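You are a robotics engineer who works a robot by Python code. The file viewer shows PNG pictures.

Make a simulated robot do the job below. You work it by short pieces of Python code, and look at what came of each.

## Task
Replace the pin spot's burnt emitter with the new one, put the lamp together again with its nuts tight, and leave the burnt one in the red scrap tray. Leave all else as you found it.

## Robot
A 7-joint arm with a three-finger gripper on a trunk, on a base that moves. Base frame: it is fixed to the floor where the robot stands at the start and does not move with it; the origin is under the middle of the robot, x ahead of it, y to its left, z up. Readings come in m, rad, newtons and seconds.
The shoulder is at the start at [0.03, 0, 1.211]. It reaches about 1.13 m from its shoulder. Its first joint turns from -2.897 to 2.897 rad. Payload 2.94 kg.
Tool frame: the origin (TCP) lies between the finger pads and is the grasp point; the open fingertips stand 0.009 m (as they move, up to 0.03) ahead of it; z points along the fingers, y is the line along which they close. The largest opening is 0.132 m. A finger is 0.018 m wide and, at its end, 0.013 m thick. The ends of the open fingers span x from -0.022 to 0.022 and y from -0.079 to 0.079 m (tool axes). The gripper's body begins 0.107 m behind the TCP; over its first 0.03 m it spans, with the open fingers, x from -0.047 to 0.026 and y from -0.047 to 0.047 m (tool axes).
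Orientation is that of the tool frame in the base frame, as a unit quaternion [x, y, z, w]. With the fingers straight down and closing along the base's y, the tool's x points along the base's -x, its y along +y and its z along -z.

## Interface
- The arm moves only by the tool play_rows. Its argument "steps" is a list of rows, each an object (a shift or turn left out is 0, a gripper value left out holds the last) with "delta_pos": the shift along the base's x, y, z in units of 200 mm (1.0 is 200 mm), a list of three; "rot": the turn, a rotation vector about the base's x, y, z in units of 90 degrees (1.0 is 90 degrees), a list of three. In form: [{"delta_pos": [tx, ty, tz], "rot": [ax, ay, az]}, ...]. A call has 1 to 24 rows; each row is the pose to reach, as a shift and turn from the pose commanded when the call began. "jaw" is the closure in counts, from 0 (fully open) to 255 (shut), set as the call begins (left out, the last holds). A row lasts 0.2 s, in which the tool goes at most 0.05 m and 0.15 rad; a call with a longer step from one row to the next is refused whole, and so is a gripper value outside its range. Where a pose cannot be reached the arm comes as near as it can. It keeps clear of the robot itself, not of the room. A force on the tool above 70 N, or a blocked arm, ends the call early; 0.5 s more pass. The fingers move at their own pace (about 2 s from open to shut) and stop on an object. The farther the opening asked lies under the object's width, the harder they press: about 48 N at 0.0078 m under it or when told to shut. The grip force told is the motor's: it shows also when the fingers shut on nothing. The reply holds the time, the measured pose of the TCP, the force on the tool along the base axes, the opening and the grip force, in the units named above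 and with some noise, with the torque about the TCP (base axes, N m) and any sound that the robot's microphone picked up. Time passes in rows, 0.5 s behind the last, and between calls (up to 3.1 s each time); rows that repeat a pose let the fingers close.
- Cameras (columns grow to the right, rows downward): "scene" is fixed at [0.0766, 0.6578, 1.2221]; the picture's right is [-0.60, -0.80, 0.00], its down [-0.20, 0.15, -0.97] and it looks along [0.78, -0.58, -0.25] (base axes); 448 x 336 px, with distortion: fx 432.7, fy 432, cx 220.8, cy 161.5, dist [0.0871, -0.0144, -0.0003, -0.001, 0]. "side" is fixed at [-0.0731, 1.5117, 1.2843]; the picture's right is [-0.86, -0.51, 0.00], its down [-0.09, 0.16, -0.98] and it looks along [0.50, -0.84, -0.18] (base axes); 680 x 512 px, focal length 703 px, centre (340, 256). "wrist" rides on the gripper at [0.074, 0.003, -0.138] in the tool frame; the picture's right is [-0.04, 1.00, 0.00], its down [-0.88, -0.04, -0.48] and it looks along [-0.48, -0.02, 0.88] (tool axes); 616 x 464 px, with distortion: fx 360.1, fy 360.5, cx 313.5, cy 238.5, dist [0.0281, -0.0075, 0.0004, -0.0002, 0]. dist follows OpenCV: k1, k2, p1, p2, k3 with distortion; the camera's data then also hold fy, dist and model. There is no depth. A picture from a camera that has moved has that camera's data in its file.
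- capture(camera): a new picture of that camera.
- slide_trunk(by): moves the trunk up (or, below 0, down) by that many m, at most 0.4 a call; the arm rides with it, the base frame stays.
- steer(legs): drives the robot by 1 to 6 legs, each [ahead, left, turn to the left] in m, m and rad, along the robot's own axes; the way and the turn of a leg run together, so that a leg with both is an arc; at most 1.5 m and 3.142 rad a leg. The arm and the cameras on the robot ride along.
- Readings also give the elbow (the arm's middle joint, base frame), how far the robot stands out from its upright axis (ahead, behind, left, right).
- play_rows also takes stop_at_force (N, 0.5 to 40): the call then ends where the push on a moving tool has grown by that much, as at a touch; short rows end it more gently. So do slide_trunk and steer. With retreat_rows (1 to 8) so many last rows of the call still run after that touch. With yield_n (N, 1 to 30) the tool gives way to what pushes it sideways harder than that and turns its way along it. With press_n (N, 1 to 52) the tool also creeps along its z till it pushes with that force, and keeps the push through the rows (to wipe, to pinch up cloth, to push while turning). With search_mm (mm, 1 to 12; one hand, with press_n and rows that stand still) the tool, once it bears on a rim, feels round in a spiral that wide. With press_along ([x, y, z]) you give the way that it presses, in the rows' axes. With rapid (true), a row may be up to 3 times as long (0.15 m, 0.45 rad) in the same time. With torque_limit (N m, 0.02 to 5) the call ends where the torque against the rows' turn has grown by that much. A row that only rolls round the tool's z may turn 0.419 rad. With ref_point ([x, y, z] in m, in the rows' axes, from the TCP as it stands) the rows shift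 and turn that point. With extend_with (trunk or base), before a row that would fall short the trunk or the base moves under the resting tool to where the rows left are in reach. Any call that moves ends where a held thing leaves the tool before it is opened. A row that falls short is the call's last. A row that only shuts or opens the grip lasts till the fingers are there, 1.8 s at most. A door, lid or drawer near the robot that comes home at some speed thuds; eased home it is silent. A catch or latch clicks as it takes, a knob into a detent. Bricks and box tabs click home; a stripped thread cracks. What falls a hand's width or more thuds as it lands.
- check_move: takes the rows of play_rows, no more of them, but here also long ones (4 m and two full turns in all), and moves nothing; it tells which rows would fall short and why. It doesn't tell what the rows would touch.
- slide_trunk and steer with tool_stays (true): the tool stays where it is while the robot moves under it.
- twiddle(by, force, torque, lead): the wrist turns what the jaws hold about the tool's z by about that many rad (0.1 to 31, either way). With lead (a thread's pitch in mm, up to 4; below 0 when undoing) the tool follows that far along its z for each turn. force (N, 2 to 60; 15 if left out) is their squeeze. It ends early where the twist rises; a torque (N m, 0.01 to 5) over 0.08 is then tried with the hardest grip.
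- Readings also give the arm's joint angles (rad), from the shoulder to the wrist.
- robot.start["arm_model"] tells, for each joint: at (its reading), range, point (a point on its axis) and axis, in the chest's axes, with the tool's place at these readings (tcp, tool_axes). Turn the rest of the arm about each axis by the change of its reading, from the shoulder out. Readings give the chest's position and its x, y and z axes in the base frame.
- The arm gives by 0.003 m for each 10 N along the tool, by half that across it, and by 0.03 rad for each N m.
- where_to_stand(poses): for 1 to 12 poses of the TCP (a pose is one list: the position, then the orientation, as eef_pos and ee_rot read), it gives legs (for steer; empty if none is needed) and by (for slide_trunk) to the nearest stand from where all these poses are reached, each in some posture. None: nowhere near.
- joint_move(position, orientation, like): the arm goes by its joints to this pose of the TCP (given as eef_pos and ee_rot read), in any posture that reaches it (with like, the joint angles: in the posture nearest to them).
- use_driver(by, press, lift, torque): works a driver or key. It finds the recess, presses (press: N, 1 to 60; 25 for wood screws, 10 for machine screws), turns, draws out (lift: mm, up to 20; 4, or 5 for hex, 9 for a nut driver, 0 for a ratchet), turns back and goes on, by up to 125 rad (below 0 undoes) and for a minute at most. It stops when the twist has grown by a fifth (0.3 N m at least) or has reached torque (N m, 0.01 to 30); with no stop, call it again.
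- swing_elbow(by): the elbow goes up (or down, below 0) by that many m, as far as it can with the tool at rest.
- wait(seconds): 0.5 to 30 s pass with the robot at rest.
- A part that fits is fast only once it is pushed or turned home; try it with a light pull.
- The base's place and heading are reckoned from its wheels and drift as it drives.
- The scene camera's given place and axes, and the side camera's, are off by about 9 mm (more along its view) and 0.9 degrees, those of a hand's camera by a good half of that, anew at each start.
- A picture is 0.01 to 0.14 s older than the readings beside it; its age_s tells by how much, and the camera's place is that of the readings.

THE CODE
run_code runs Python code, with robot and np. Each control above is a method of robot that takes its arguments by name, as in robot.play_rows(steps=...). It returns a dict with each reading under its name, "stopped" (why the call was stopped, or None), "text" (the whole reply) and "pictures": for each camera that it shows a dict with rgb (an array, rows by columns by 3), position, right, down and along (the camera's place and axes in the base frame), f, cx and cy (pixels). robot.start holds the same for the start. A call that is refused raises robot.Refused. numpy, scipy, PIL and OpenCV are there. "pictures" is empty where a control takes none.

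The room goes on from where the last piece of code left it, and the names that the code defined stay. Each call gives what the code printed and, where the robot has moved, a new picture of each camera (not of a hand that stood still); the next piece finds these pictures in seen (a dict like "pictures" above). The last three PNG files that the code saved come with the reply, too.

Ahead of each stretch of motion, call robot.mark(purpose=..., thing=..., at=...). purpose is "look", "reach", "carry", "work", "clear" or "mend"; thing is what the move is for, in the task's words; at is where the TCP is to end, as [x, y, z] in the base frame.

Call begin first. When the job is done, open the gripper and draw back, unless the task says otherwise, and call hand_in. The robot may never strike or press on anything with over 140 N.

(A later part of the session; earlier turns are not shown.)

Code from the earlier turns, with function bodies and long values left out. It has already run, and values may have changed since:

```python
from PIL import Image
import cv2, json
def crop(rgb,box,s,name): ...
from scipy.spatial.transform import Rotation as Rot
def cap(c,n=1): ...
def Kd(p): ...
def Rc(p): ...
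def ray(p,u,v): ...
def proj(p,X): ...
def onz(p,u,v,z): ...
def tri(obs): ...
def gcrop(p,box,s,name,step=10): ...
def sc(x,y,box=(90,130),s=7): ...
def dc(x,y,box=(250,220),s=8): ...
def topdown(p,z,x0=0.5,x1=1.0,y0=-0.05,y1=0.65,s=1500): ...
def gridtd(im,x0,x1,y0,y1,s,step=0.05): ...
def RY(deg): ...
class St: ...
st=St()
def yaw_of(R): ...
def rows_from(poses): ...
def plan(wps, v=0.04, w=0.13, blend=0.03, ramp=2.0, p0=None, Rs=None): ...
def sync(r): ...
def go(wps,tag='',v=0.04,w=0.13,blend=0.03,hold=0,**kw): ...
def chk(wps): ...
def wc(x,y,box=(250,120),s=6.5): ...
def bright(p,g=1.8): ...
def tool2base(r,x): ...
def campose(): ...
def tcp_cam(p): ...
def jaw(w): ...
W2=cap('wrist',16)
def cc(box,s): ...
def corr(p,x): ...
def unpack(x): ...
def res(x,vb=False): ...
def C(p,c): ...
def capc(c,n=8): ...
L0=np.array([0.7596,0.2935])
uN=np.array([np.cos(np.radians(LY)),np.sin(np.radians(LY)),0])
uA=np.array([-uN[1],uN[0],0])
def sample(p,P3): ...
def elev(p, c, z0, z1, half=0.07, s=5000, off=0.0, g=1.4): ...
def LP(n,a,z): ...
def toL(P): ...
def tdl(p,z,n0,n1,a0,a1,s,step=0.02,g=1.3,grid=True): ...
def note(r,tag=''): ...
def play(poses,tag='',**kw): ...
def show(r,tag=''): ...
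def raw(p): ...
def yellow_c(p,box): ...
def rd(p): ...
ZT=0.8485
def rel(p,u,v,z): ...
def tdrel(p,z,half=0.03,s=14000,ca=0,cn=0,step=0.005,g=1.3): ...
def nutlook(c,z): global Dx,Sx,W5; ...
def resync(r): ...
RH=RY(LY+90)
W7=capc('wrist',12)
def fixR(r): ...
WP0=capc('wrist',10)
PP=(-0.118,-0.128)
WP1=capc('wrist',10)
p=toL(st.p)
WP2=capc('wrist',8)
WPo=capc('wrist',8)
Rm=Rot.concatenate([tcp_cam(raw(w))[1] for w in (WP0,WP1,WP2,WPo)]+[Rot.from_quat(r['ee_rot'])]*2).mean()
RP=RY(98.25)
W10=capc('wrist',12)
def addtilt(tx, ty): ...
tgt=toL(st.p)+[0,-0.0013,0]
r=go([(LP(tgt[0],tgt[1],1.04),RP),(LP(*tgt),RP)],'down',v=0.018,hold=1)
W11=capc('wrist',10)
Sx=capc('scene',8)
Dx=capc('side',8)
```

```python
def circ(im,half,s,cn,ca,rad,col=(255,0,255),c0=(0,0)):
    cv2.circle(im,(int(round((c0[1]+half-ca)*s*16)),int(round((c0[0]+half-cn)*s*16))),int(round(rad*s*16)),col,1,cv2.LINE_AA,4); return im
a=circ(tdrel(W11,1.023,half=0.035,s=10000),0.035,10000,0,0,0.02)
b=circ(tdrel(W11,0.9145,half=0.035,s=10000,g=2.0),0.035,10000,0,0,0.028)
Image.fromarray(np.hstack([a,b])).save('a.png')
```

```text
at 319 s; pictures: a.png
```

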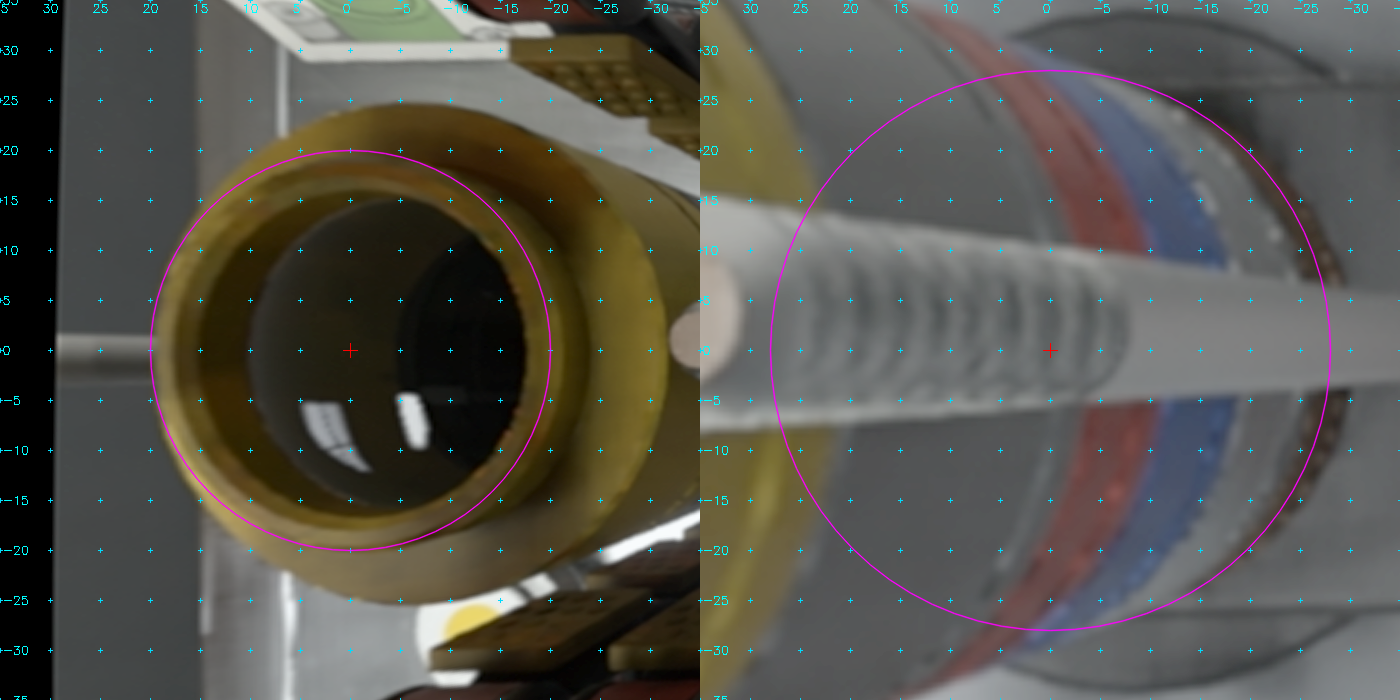

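```python
tgt=toL(st.p)+[0,0.0007,0]
r=play([(LP(*tgt),RP)]*6,'grip',jaw=jaw(0.049)); note(r)
cS=st.p.copy(); WS0=capc('wrist',10)
PS=(-0.118,-0.022)
robot.mark(purpose='carry',thing='stack of five rings',at=list(LP(*PS,0.884)))
r=go([(st.p+[0,0,0.02],RP)],'lift',v=0.005,stop_at_force=12,hold=1); note(r)
WS1=capc('wrist',10); Sx=capc('scene',8); Dx=capc('side',8)
Image.fromarray(np.hstack([elev(Sx,L0,0.87,1.09,half=.07,s=5000),elev(Dx,L0,0.87,1.09,half=.07,s=5000)])).save('b.png')
```

```text
grip t=321.8 yaw 98.19 F [-1.6, 0.7, 0.8] T [0.01, -0.03, 0.04] gap 0.0547 gf 27.4
   | mean force: [-0.66, 1.36, 0.6]
   L cmd [ -0.    0.9 949.5] eef [  1.1  -0.  950.9] cam [ -2.3  -0.2 949. ] camyaw 98.16 [-0.1 -0.6]
lift t=323.4 yaw 98.11 F [0.5, -0.4, -4.8] T [0.0, 0.05, 0.01] gap 0.0547 gf 26.8
   L cmd [ -0.    0.9 969.5] eef [  2.    0.  968.5] cam [ -0.8   0.1 967.6] camyaw 98.06 [ 0.9 -0.3]
at 323 s; pictures: scene, wrist, side, b.png
```

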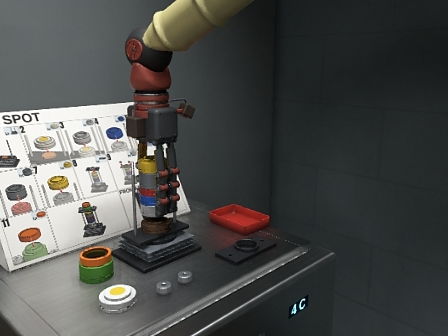

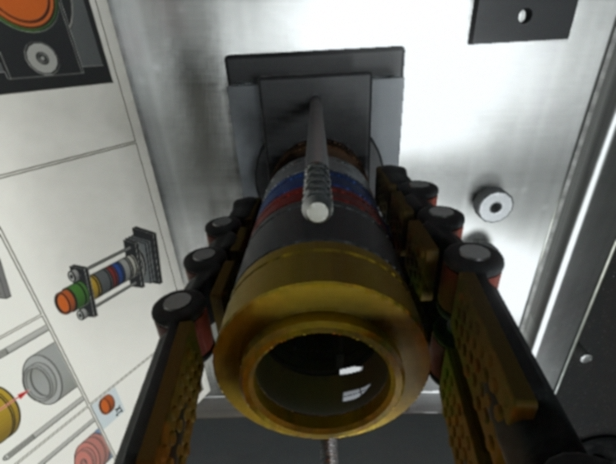

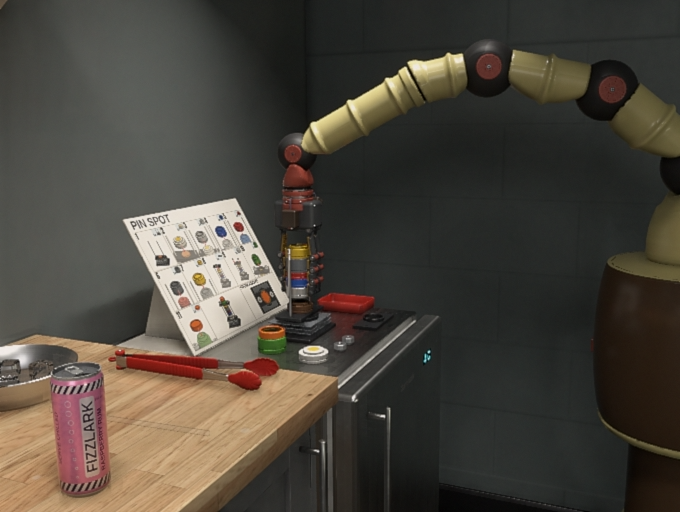

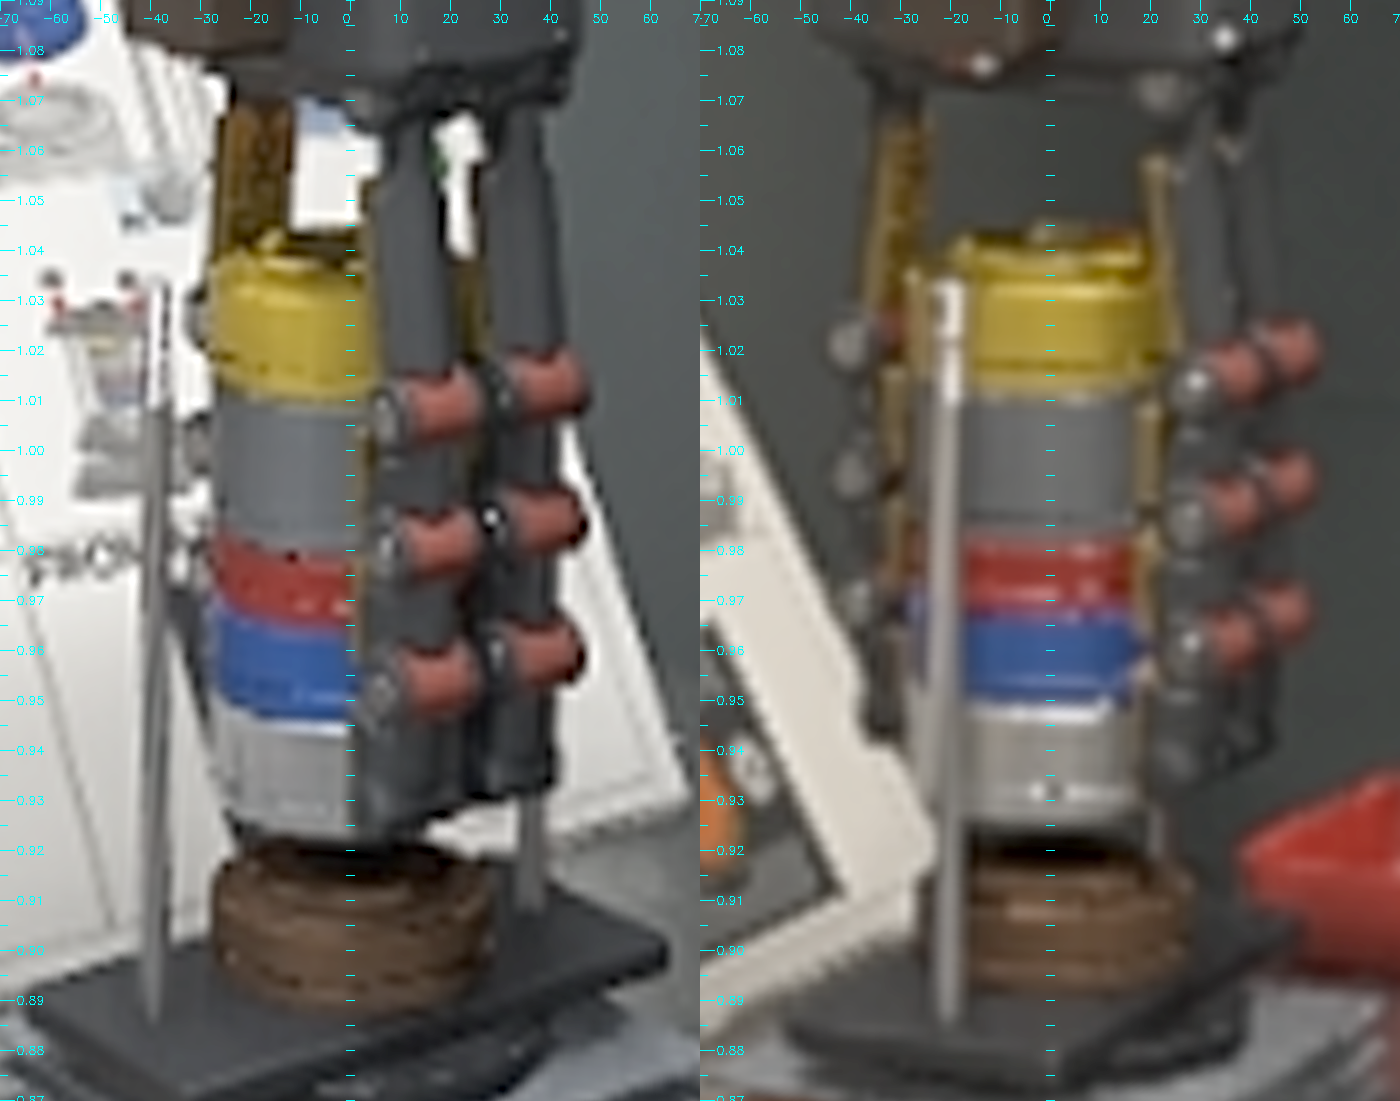

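```python
p=toL(st.p)
r=go([(LP(-0.075,p[1],0.973),RP),(LP(*PS,0.965),RP),(LP(*PS,0.892),RP,0.015)],'carry',v=0.022,blend=0.02); note(r)
r=go([(LP(*PS,0.877),RP)],'touch',v=0.002,stop_at_force=6); note(r)
zS=st.p[2]; WS2=capc('wrist',8); Sx=capc('scene',8); Dx=capc('side',8)
c=LP(PS[0]-0.002,PS[1],0)
Image.fromarray(np.hstack([elev(Sx,c,0.82,0.99,half=.06,s=5500),elev(Dx,c,0.82,0.99,half=.06,s=5500)])).save('b.png')
```

```text
carry t=326.6 yaw 98.11 F [0.1, 0.9, -4.4] T [-0.02, -0.02, 0.02] gap 0.0547 gf 27.9
   L cmd [-118.  -22.  892.] eef [-117.6  -23.3  891.6] cam [-120.7  -21.8  890.9] camyaw 98.14 [ 0.7 -0.4]
touch t=328.9 yaw 98.11 F [-0.1, -0.2, -2.2] T [0.04, 0.01, 0.0] gap 0.0547 gf 27.6
   | stopped in row 9: the force on the tool changed by as much as was asked; the commanded pose now lies on the row's line, as far along as the tool got
   L cmd [-118.   -22.   883.8] eef [-117.4  -21.9  883.1] cam [-120.6  -21.1  884.4] camyaw 98.11 [1.7 0.6]
at 329 s; pictures: scene, wrist, side, b.png
```

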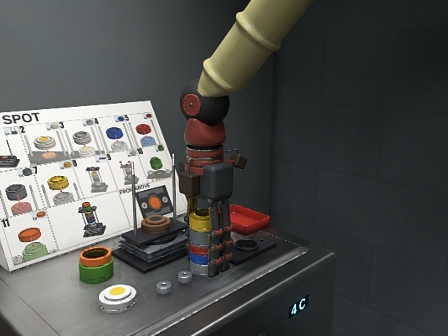

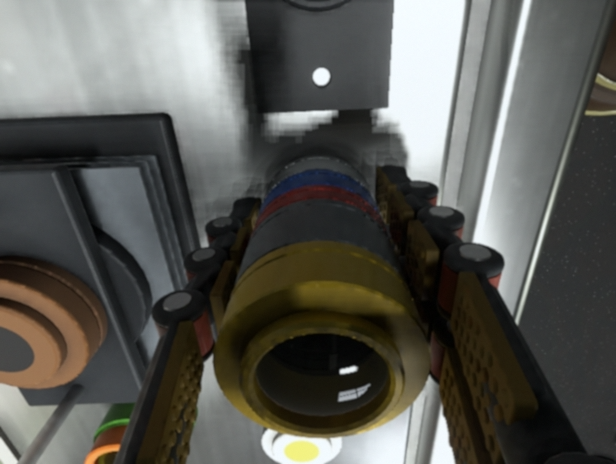

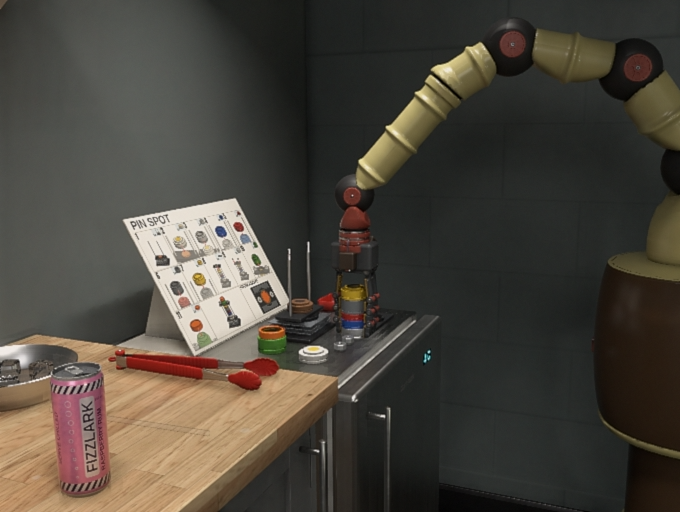

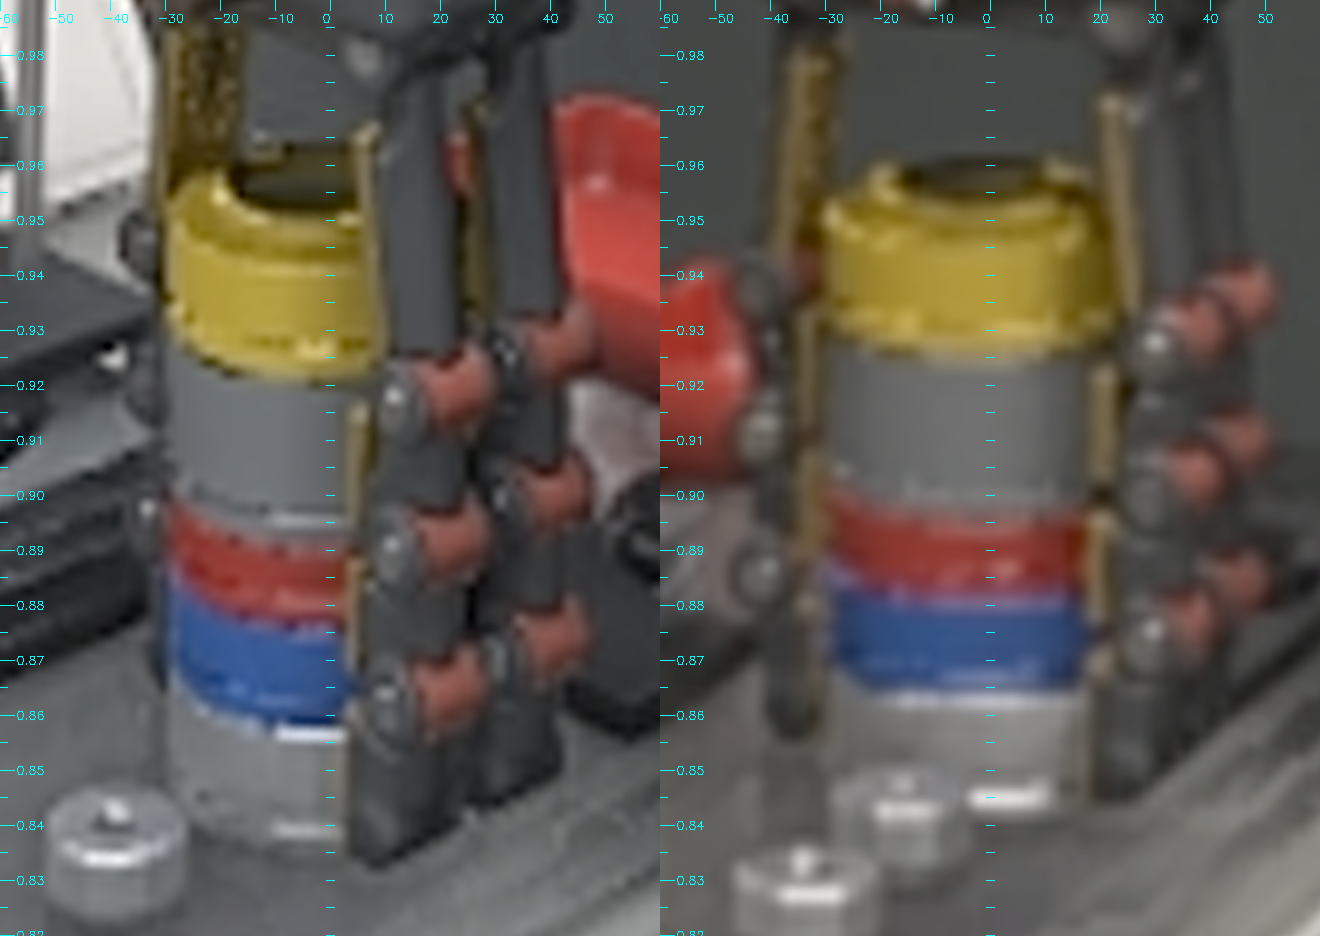

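```python
robot.mark(purpose='clear',thing='stack of five rings',at=list(LP(*PS,1.0)))
r=play([(st.p,st.R)],'open',jaw=jaw(0.078)); note(r)
WSo=capc('wrist',8)
robot.mark(purpose='reach',thing='burnt emitter',at=list(LP(0,0.0015,0.955)))
r=go([(LP(*PS,1.012),RP,0.028),(LP(-0.07,0.0015,1.012),RP),(LP(0,0.0015,1.005),RP),(LP(0,0.0015,0.955),RP,0.015)],'to burnt',v=0.028,blend=0.018,hold=1); note(r)
W12=capc('wrist',12); Sx=capc('scene',8); Dx=capc('side',8)
a=circ(tdrel(W12,0.9195,half=0.035,s=10000,g=1.8),0.035,10000,0,0,0.02)
b=circ(tdrel(W12,0.9145,half=0.035,s=10000,g=1.8),0.035,10000,0,0,0.028)
Image.fromarray(np.hstack([a,b])).save('a.png')
Image.fromarray(np.hstack([elev(Sx,L0,0.87,1.09,half=.07,s=4000),elev(Dx,L0,0.87,1.09,half=.07,s=4000)])).save('b.png')
```

```text
open t=329.9 yaw 98.11 F [-0.3, 0.6, 0.7] T [-0.01, 0.01, 0.0] gap 0.0786 gf 0.3
   | mean force: [-0.14, 0.13, -0.67]
   L cmd [-118.   -22.   883.8] eef [-118.3  -22.1  883.8] cam [-120.7  -21.7  884.5] camyaw 98.11 [ 0.7 -0.5]
to burnt t=333.1 yaw 98.11 F [-0.3, -0.7, 0.3] T [0.02, 0.02, 0.01] gap 0.0786 gf 0.0
   L cmd [ -0.    1.5 955. ] eef [ -0.3   1.7 955.1] cam [ -2.7   0.6 954.5] camyaw 98.21 [-0.5 -0.5]
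at 333 s; pictures: scene, wrist, side, a.png, b.png
```

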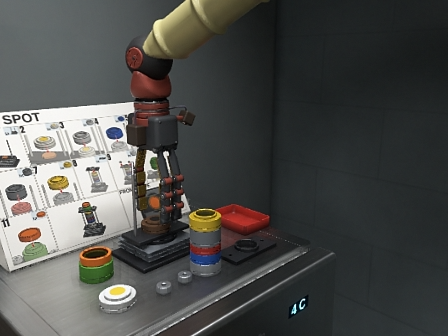

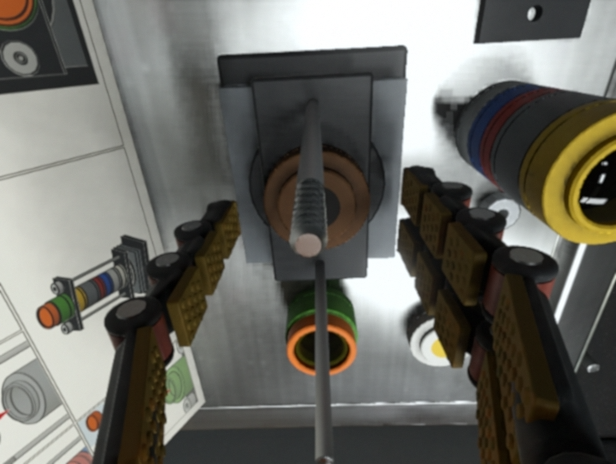

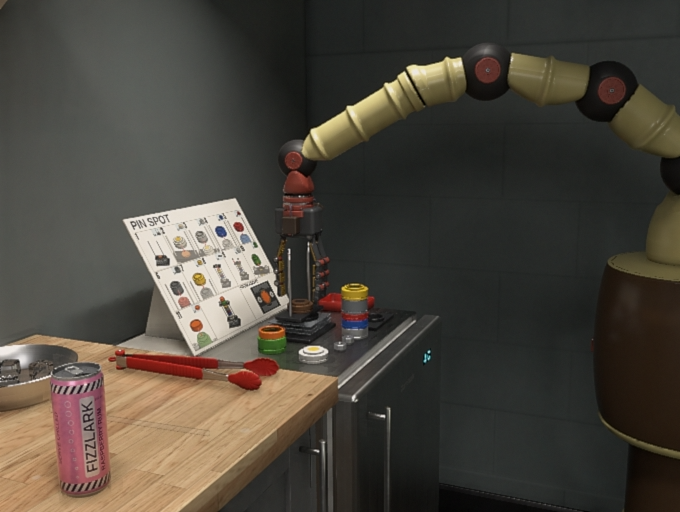

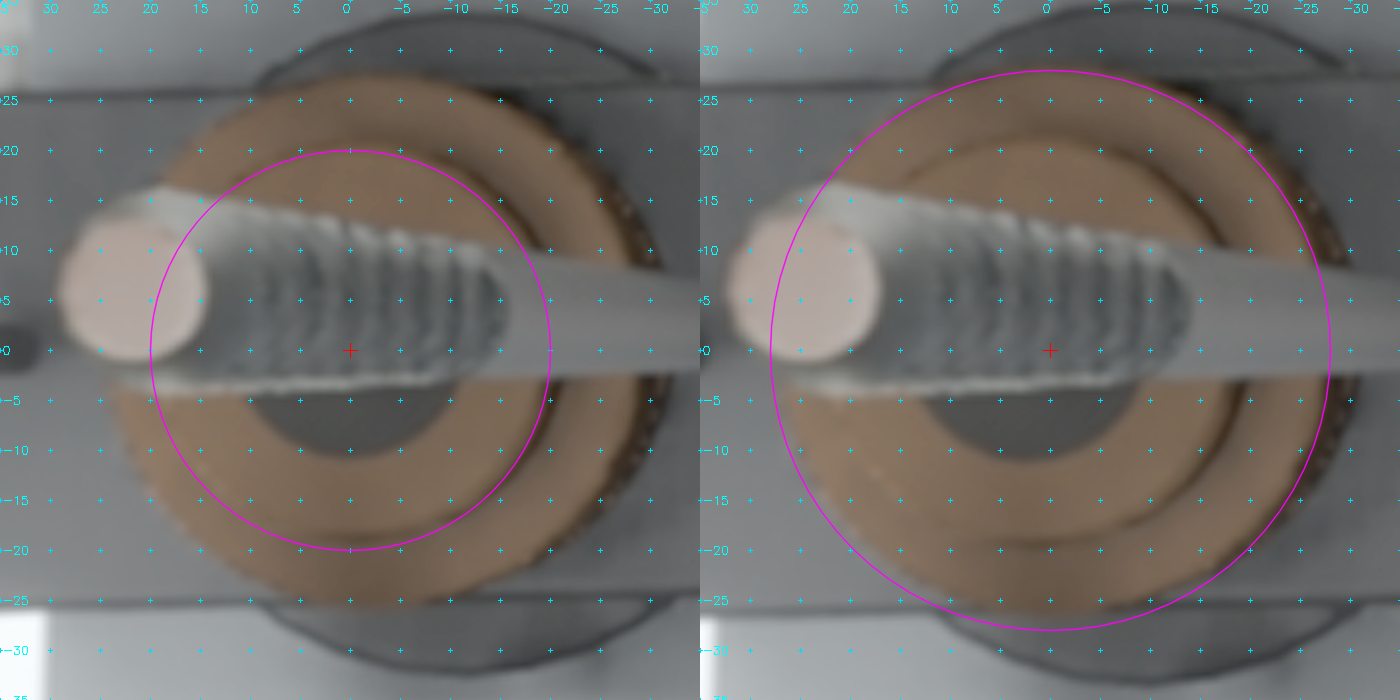

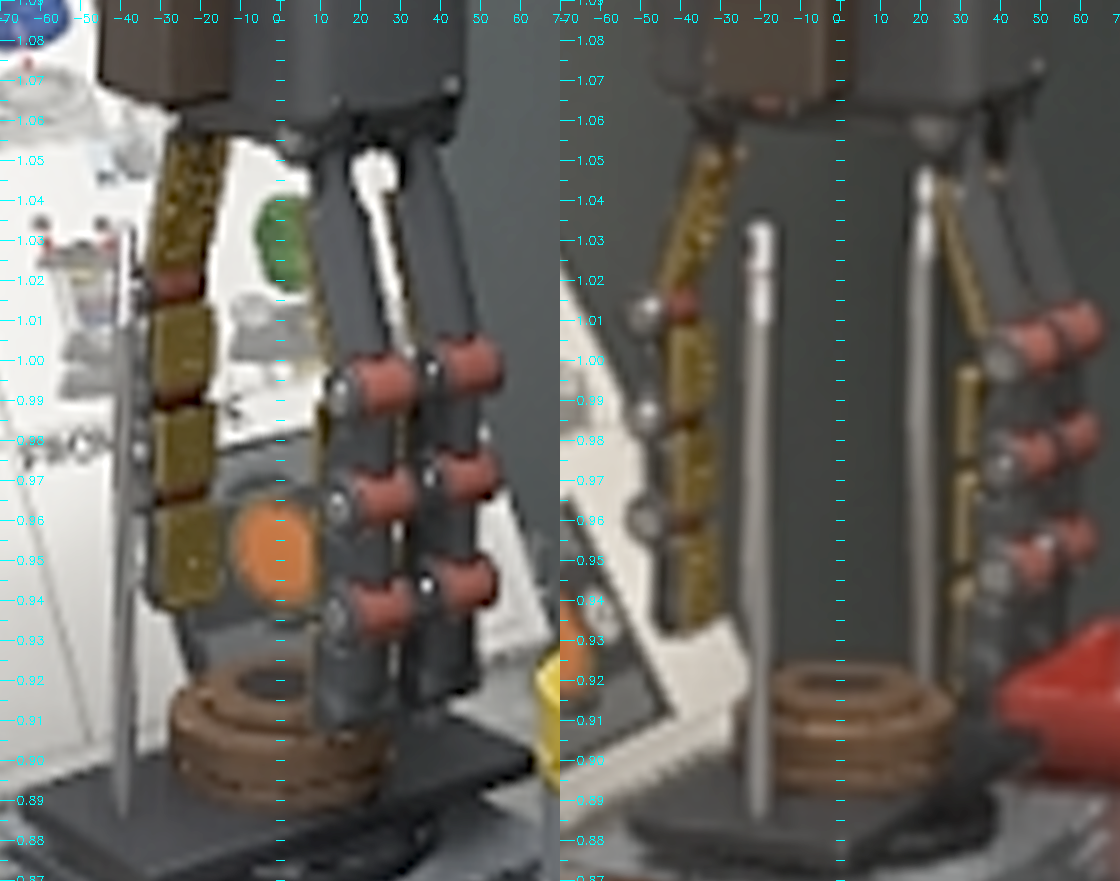

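```python
tgt=toL(st.p)+[0.0009,0,0]; tgt[2]=0.9358
robot.mark(purpose='reach',thing='burnt emitter',at=list(LP(*tgt)))
r=go([(LP(*tgt),RP)],'down',v=0.005,stop_at_force=4); note(r)
assert not r['stopped']
r=play([(st.p,st.R)],'grip',jaw=jaw(0.0495)); note(r)
cB=st.p.copy(); WB0=capc('wrist',10)
robot.mark(purpose='carry',thing='burnt emitter',at=list(LP(-0.017,-0.225,0.89)))
r=go([(st.p+[0,0,0.022],RP)],'lift',v=0.005,stop_at_force=10); note(r)
WB1=capc('wrist',10); Sx=capc('scene',8); Dx=capc('side',8)
Image.fromarray(np.hstack([elev(Sx,L0,0.87,0.97,half=.07,s=5000),elev(Dx,L0,0.87,0.97,half=.07,s=5000)])).save('b.png')
```

```text
down t=334.7 yaw 98.11 F [0.4, 0.0, 0.3] T [0.01, 0.02, -0.01] gap 0.0786 gf 0.0
   L cmd [  0.9   1.5 935.8] eef [ -0.2   3.2 936.2] cam [ -2.2   1.6 935. ] camyaw 98.20 [ 0.5 -0.9]
grip t=336.3 yaw 98.11 F [1.1, -0.2, -0.1] T [0.07, 0.03, 0.0] gap 0.0552 gf 27.2
   | mean force: [0.23, 0.36, 0.28]
   L cmd [  0.9   1.5 935.8] eef [ -0.4   2.8 935.8] cam [ -2.    2.4 935.8] camyaw 98.14 [-1.9 -3.1]
lift t=338.2 yaw 98.11 F [0.2, 0.0, -0.9] T [0.0, 0.0, -0.03] gap 0.0552 gf 27.9
   L cmd [  0.9   1.5 957.8] eef [  2.1   2.  958.7] cam [ -0.    2.8 958. ] camyaw 98.13 [-1.3 -2.2]
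at 338 s; pictures: scene, wrist, side, b.png
```

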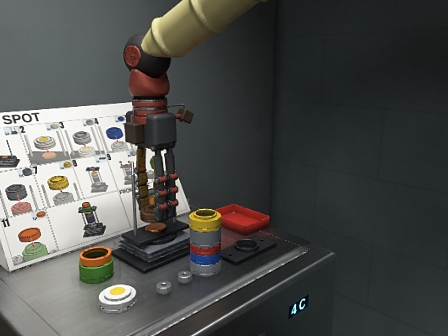

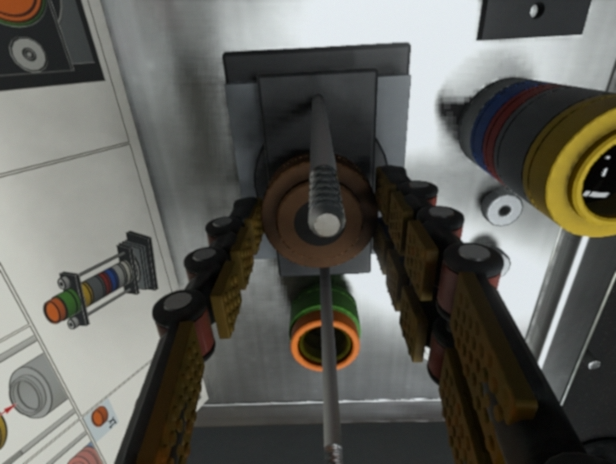

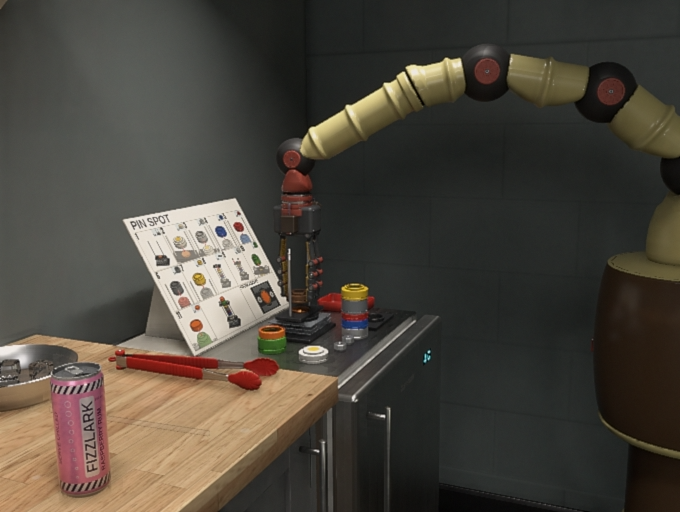

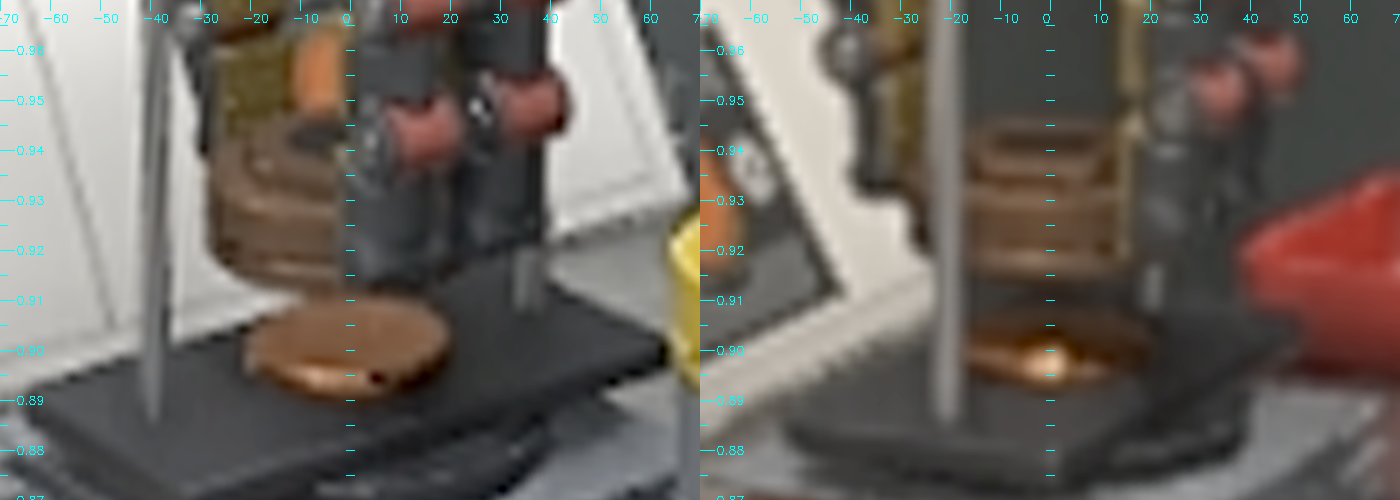

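```python
a=tdl(W7,0.869,-0.1,0.08,-0.30,-0.15,4000); b=tdl(C(W2,'wrist'),0.869,-0.1,0.08,-0.30,-0.15,4000); c=tdl(Sx,0.869,-0.1,0.08,-0.30,-0.15,4000)
Image.fromarray(np.hstack([a,b,c])).save('a.png')
```

```text
at 338 s; pictures: a.png
```

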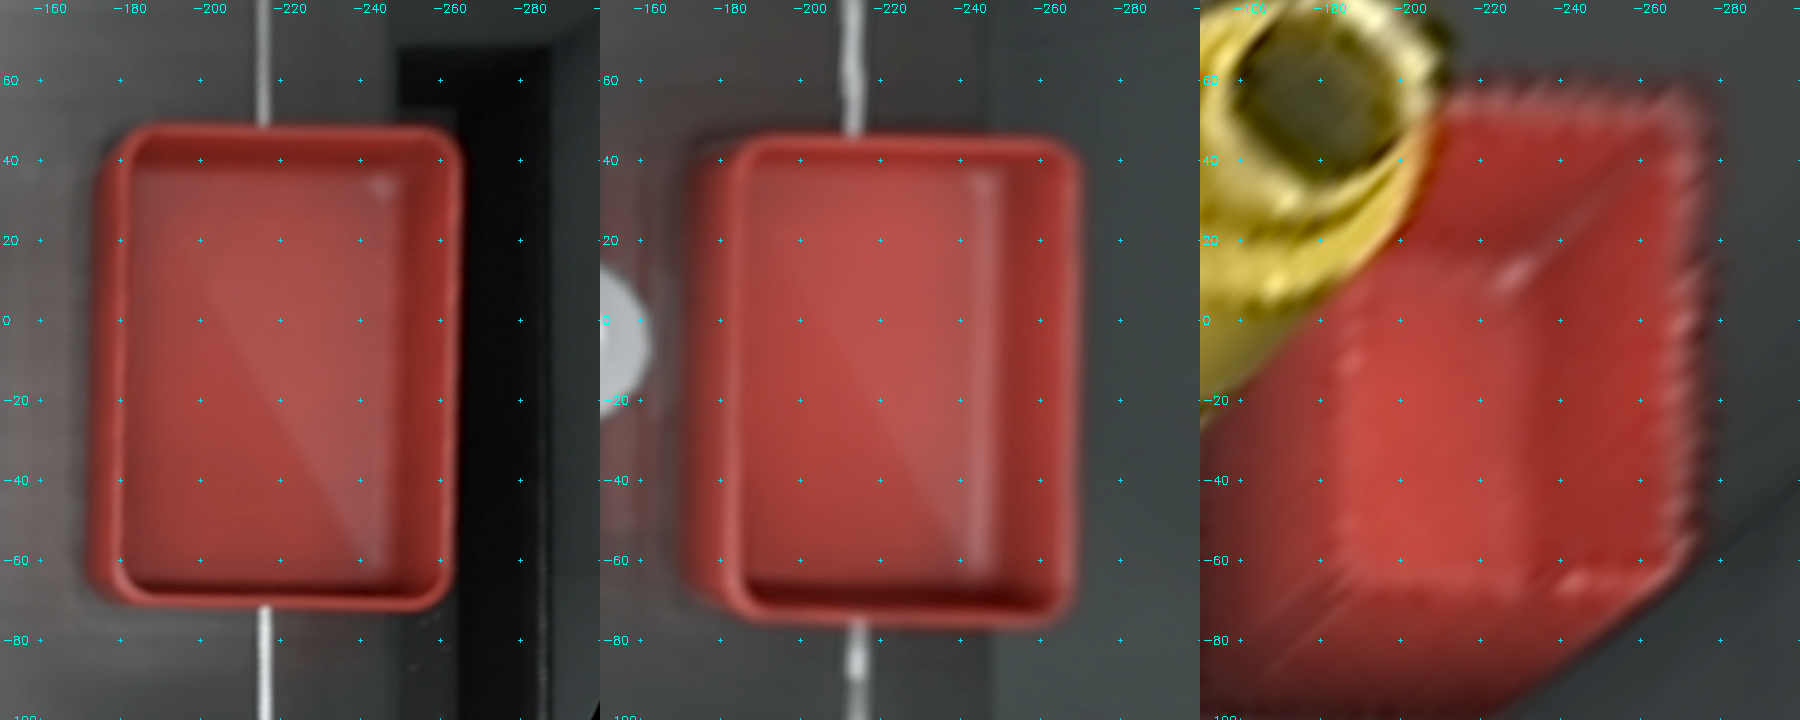

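```python
PT=(-0.0115,-0.220)
p=toL(st.p)
robot.mark(purpose='carry',thing='burnt emitter',at=list(LP(*PT,0.889)))
r=go([(LP(p[0],p[1],1.108),RP),(LP(-0.006,-0.11,1.108),RP),(LP(*PT,1.04),RH),(LP(*PT,0.93),RH),(LP(*PT,0.90),RH,0.018)],'carry',v=0.038,blend=0.025); note(r)
WT=capc('wrist',8)
r=go([(LP(*PT,0.882),RH)],'touch',v=0.003,stop_at_force=3); note(r)
WT2=capc('wrist',8)
Image.fromarray(tdrel(WT2,0.865,half=0.07,s=7000,step=0.01)).save('a.png')
```

```text
carry t=342.0 yaw 97.22 F [-0.6, 0.0, 0.2] T [-0.01, -0.01, 0.0] gap 0.0552 gf 27.0
   L cmd [ -11.5 -220.   900. ] eef [ -11.2 -221.3  898.1] cam [ -13.3 -220.   898. ] camyaw 97.26 [ 0.2 -1. ]
touch t=343.7 yaw 97.22 F [-0.8, -0.7, 0.8] T [0.01, 0.0, -0.01] gap 0.0552 gf 26.7
   | stopped in row 6: the force on the tool changed by as much as was asked; the commanded pose now lies on the row's line, as far along as the tool got
   L cmd [ -11.5 -220.   889.2] eef [ -12.4 -220.3  889.7] cam [ -14.3 -222.3  888.7] camyaw 97.23 [-2.4 -1.5]
at 344 s; pictures: scene, wrist, side, a.png
```

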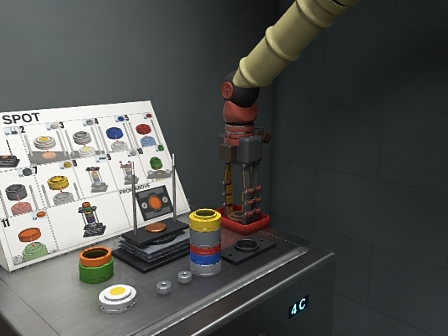

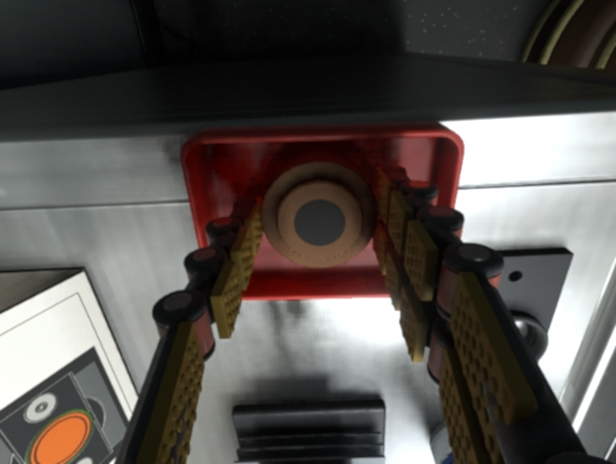

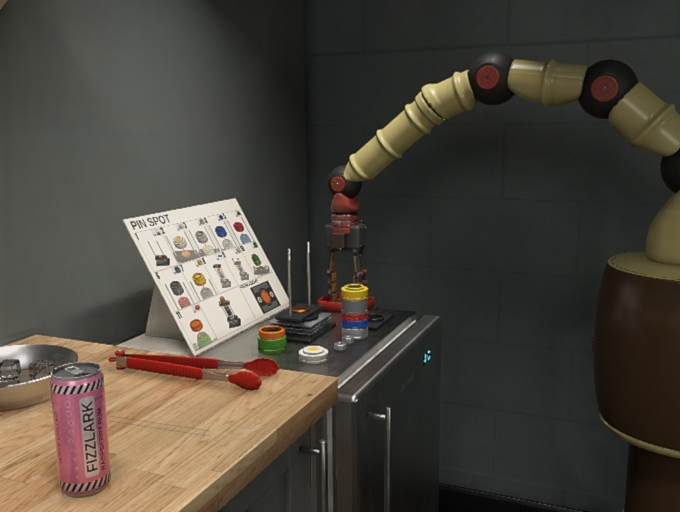

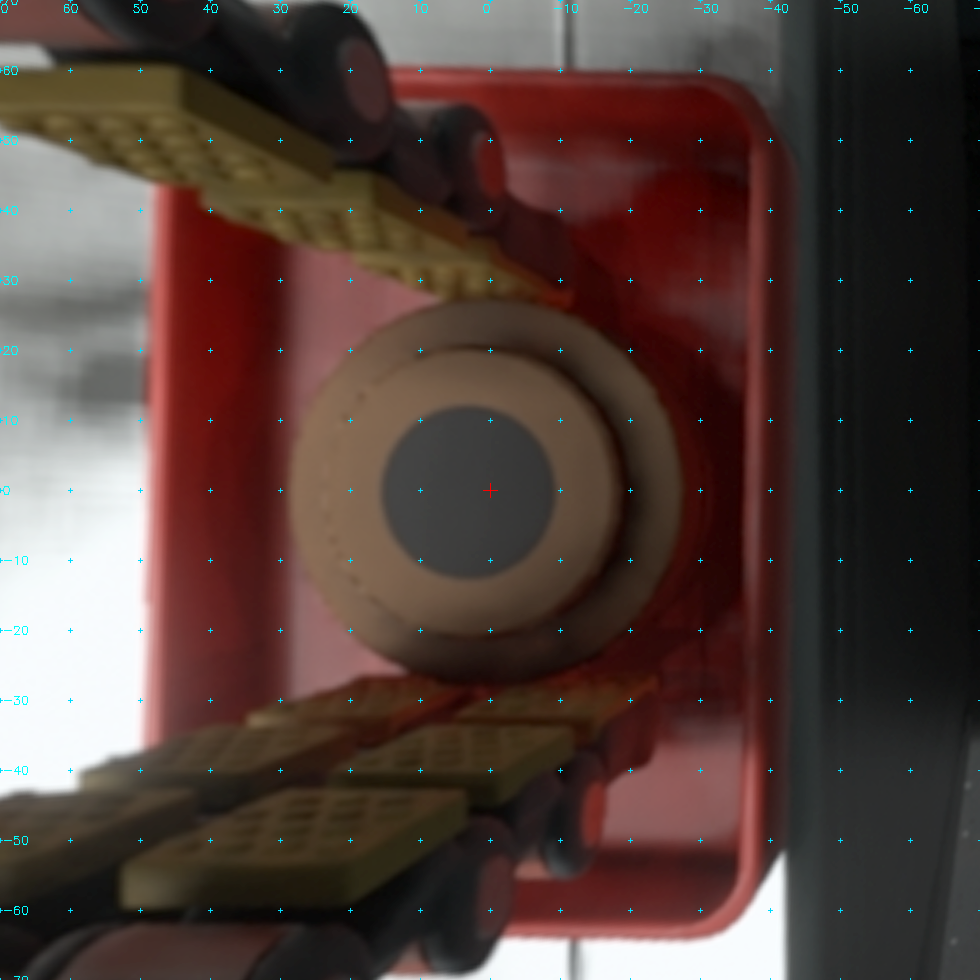

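```python
robot.mark(purpose='clear',thing='burnt emitter',at=list(LP(*PT,0.96)))
r=play([(st.p,st.R)],'open',jaw=jaw(0.069)); note(r)
PE=(-0.1000,0.1488)
robot.mark(purpose='reach',thing='new emitter',at=list(LP(*PE,0.915)))
r=go([(LP(*PT,0.95),RH,0.025),(LP(-0.10,-0.13,1.025),RP),(LP(-0.105,0.12,1.025),RP),(LP(*PE,0.96),RP),(LP(*PE,0.915),RP,0.016)],'to new',v=0.042,blend=0.04,hold=1); note(r)
W13=capc('wrist',12)
a=circ(tdrel(W13,0.8695,half=0.04,s=9000,g=0.8),0.04,9000,0,0,0.02)
Image.fromarray(a).save('a.png')
def yellow_rel(p,z,cn=0,ca=0,half=0.02):
    t,R=tcp_cam(raw(p)); g=np.arange(-half,half,0.0002); A,N=np.meshgrid(g+ca,g+cn)
    im=sample(p,np.r_[t[:2],z]+N[...,None]*uN+A[...,None]*uA).astype(float)
    w=np.clip((im[...,0]+im[...,1])/2-im[...,2],0,None); m=np.percentile(w,90); w=np.clip((w/m-0.3)/0.4,0,1)
    return (w*N).sum()/w.sum(),(w*A).sum()/w.sum(),np.sqrt(w.sum()/np.pi)*0.0002
print(np.array(yellow_rel(W13,0.8695))*1000)
```

```text
open t=344.6 yaw 97.22 F [0.0, -0.3, -0.1] T [-0.02, -0.01, -0.02] gap 0.069 gf 0.1
   | mean force: [0.09, -0.14, -0.15]
   L cmd [ -11.5 -220.   889.2] eef [ -10.5 -220.8  890.4] cam [ -12.7 -219.3  888.4] camyaw 97.10 [-0.3 -3. ]
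to new t=348.5 yaw 97.87 F [0.8, -0.2, -0.5] T [0.04, 0.01, 0.02] gap 0.069 gf 0.1
   L cmd [-100.   148.8  915. ] eef [-98.1 148.8 914.1] cam [-101.   149.2  913.7] camyaw 98.00 [-3. -1.]
[-2.8728  0.7735 11.724 ]
at 348 s; pictures: scene, wrist, side, a.png
```

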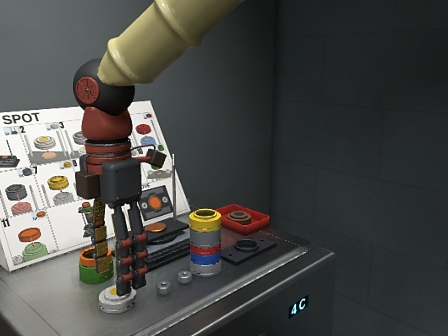

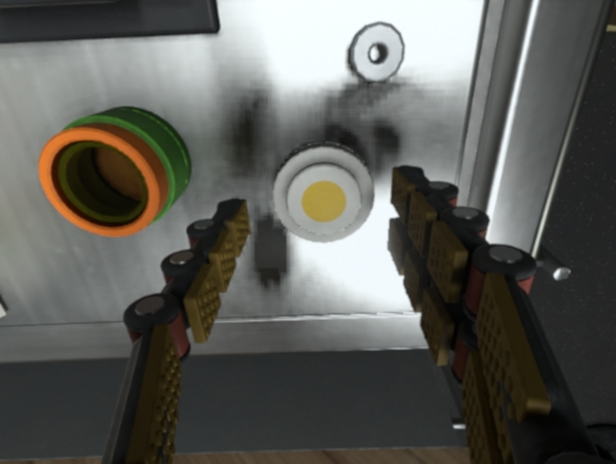

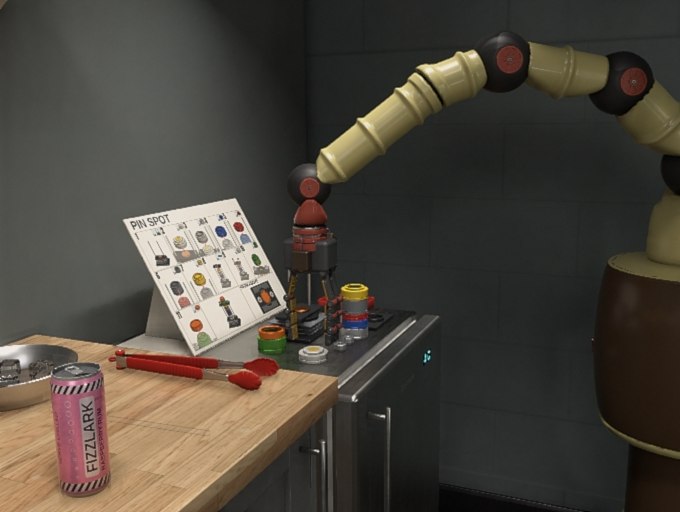

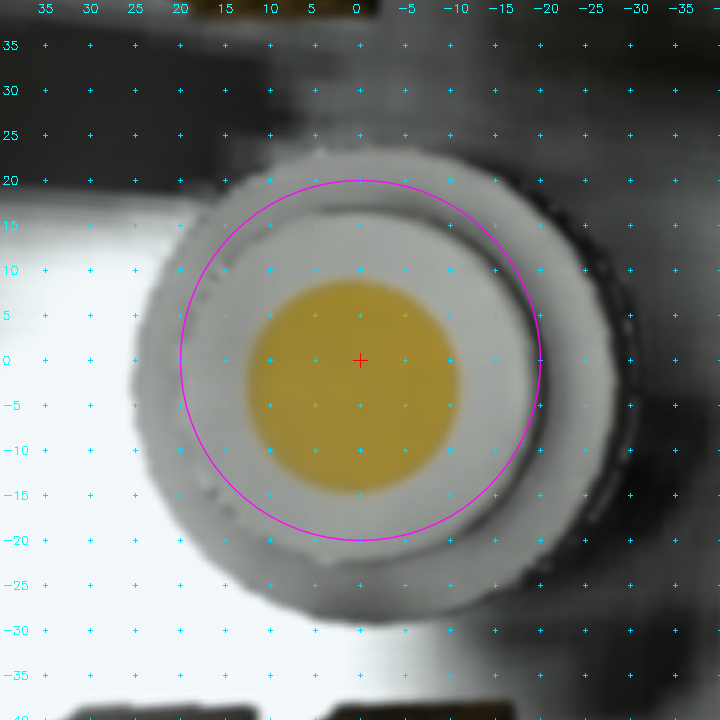

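```python
tgt=toL(st.p)+[-0.0028,0.0006,0]; tgt[2]=0.8868
robot.mark(purpose='reach',thing='new emitter',at=list(LP(*tgt)))
r=go([(LP(tgt[0],tgt[1],0.902),RP),(LP(*tgt),RP)],'down',v=0.008); note(r)
r=play([(st.p,st.R)],'grip',jaw=jaw(0.0495)); note(r)
WE0=capc('wrist',10); print(np.array(yellow_rel(WE0,0.8695))*1000)
assert 0.053<r['finger_gap']<0.057
cB_=toL(cB)
robot.mark(purpose='carry',thing='new emitter',at=list(cB))
r=go([(LP(tgt[0],tgt[1],0.93),RP,0.02),(LP(-0.10,0.12,1.015),RP),(LP(-0.075,cB_[1],1.02),RP),(LP(cB_[0],cB_[1],1.005),RP,0.025),(LP(cB_[0],cB_[1],0.949),RP,0.014)],'carry',v=0.032,blend=0.02,hold=1); note(r)
WE1=capc('wrist',12); Sx=capc('scene',8); Dx=capc('side',8)
Image.fromarray(np.hstack([elev(Sx,L0,0.87,0.97,half=.07,s=5000),elev(Dx,L0,0.87,0.97,half=.07,s=5000)])).save('b.png')
Image.fromarray(np.hstack([tdrel(w,0.898,half=0.07,s=5500,step=0.01,g=1.6) for w in (WB0,WE1)])).save('a.png')
```

```text
down t=349.9 yaw 97.87 F [-0.6, -0.8, 0.0] T [0.01, 0.04, -0.01] gap 0.069 gf 0.0
   L cmd [-102.8  149.4  886.8] eef [-100.7  149.6  887. ] cam [-105.   150.2  886.6] camyaw 98.06 [-0.9  0.9]
grip t=351.4 yaw 98.19 F [-0.6, 0.4, 0.4] T [-0.04, 0.01, 0.02] gap 0.0549 gf 26.8
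   | mean force: [0.06, -0.1, 0.28]
   L cmd [-102.8  149.4  886.8] eef [-100.8  149.3  886.9] cam [-105.4  148.7  886.8] camyaw 98.21 [-2.7  1.7]
[ 0.09    1.0312 11.8052]
carry t=355.6 yaw 98.19 F [-0.3, 0.0, -0.8] T [-0.01, 0.03, 0.03] gap 0.0549 gf 26.4
   L cmd [  0.9   1.5 949. ] eef [  0.7  -0.6 948.7] cam [ -2.   -1.3 949.2] camyaw 98.20 [-1.7  0.6]
at 356 s; pictures: scene, wrist, side, b.png, a.png
```

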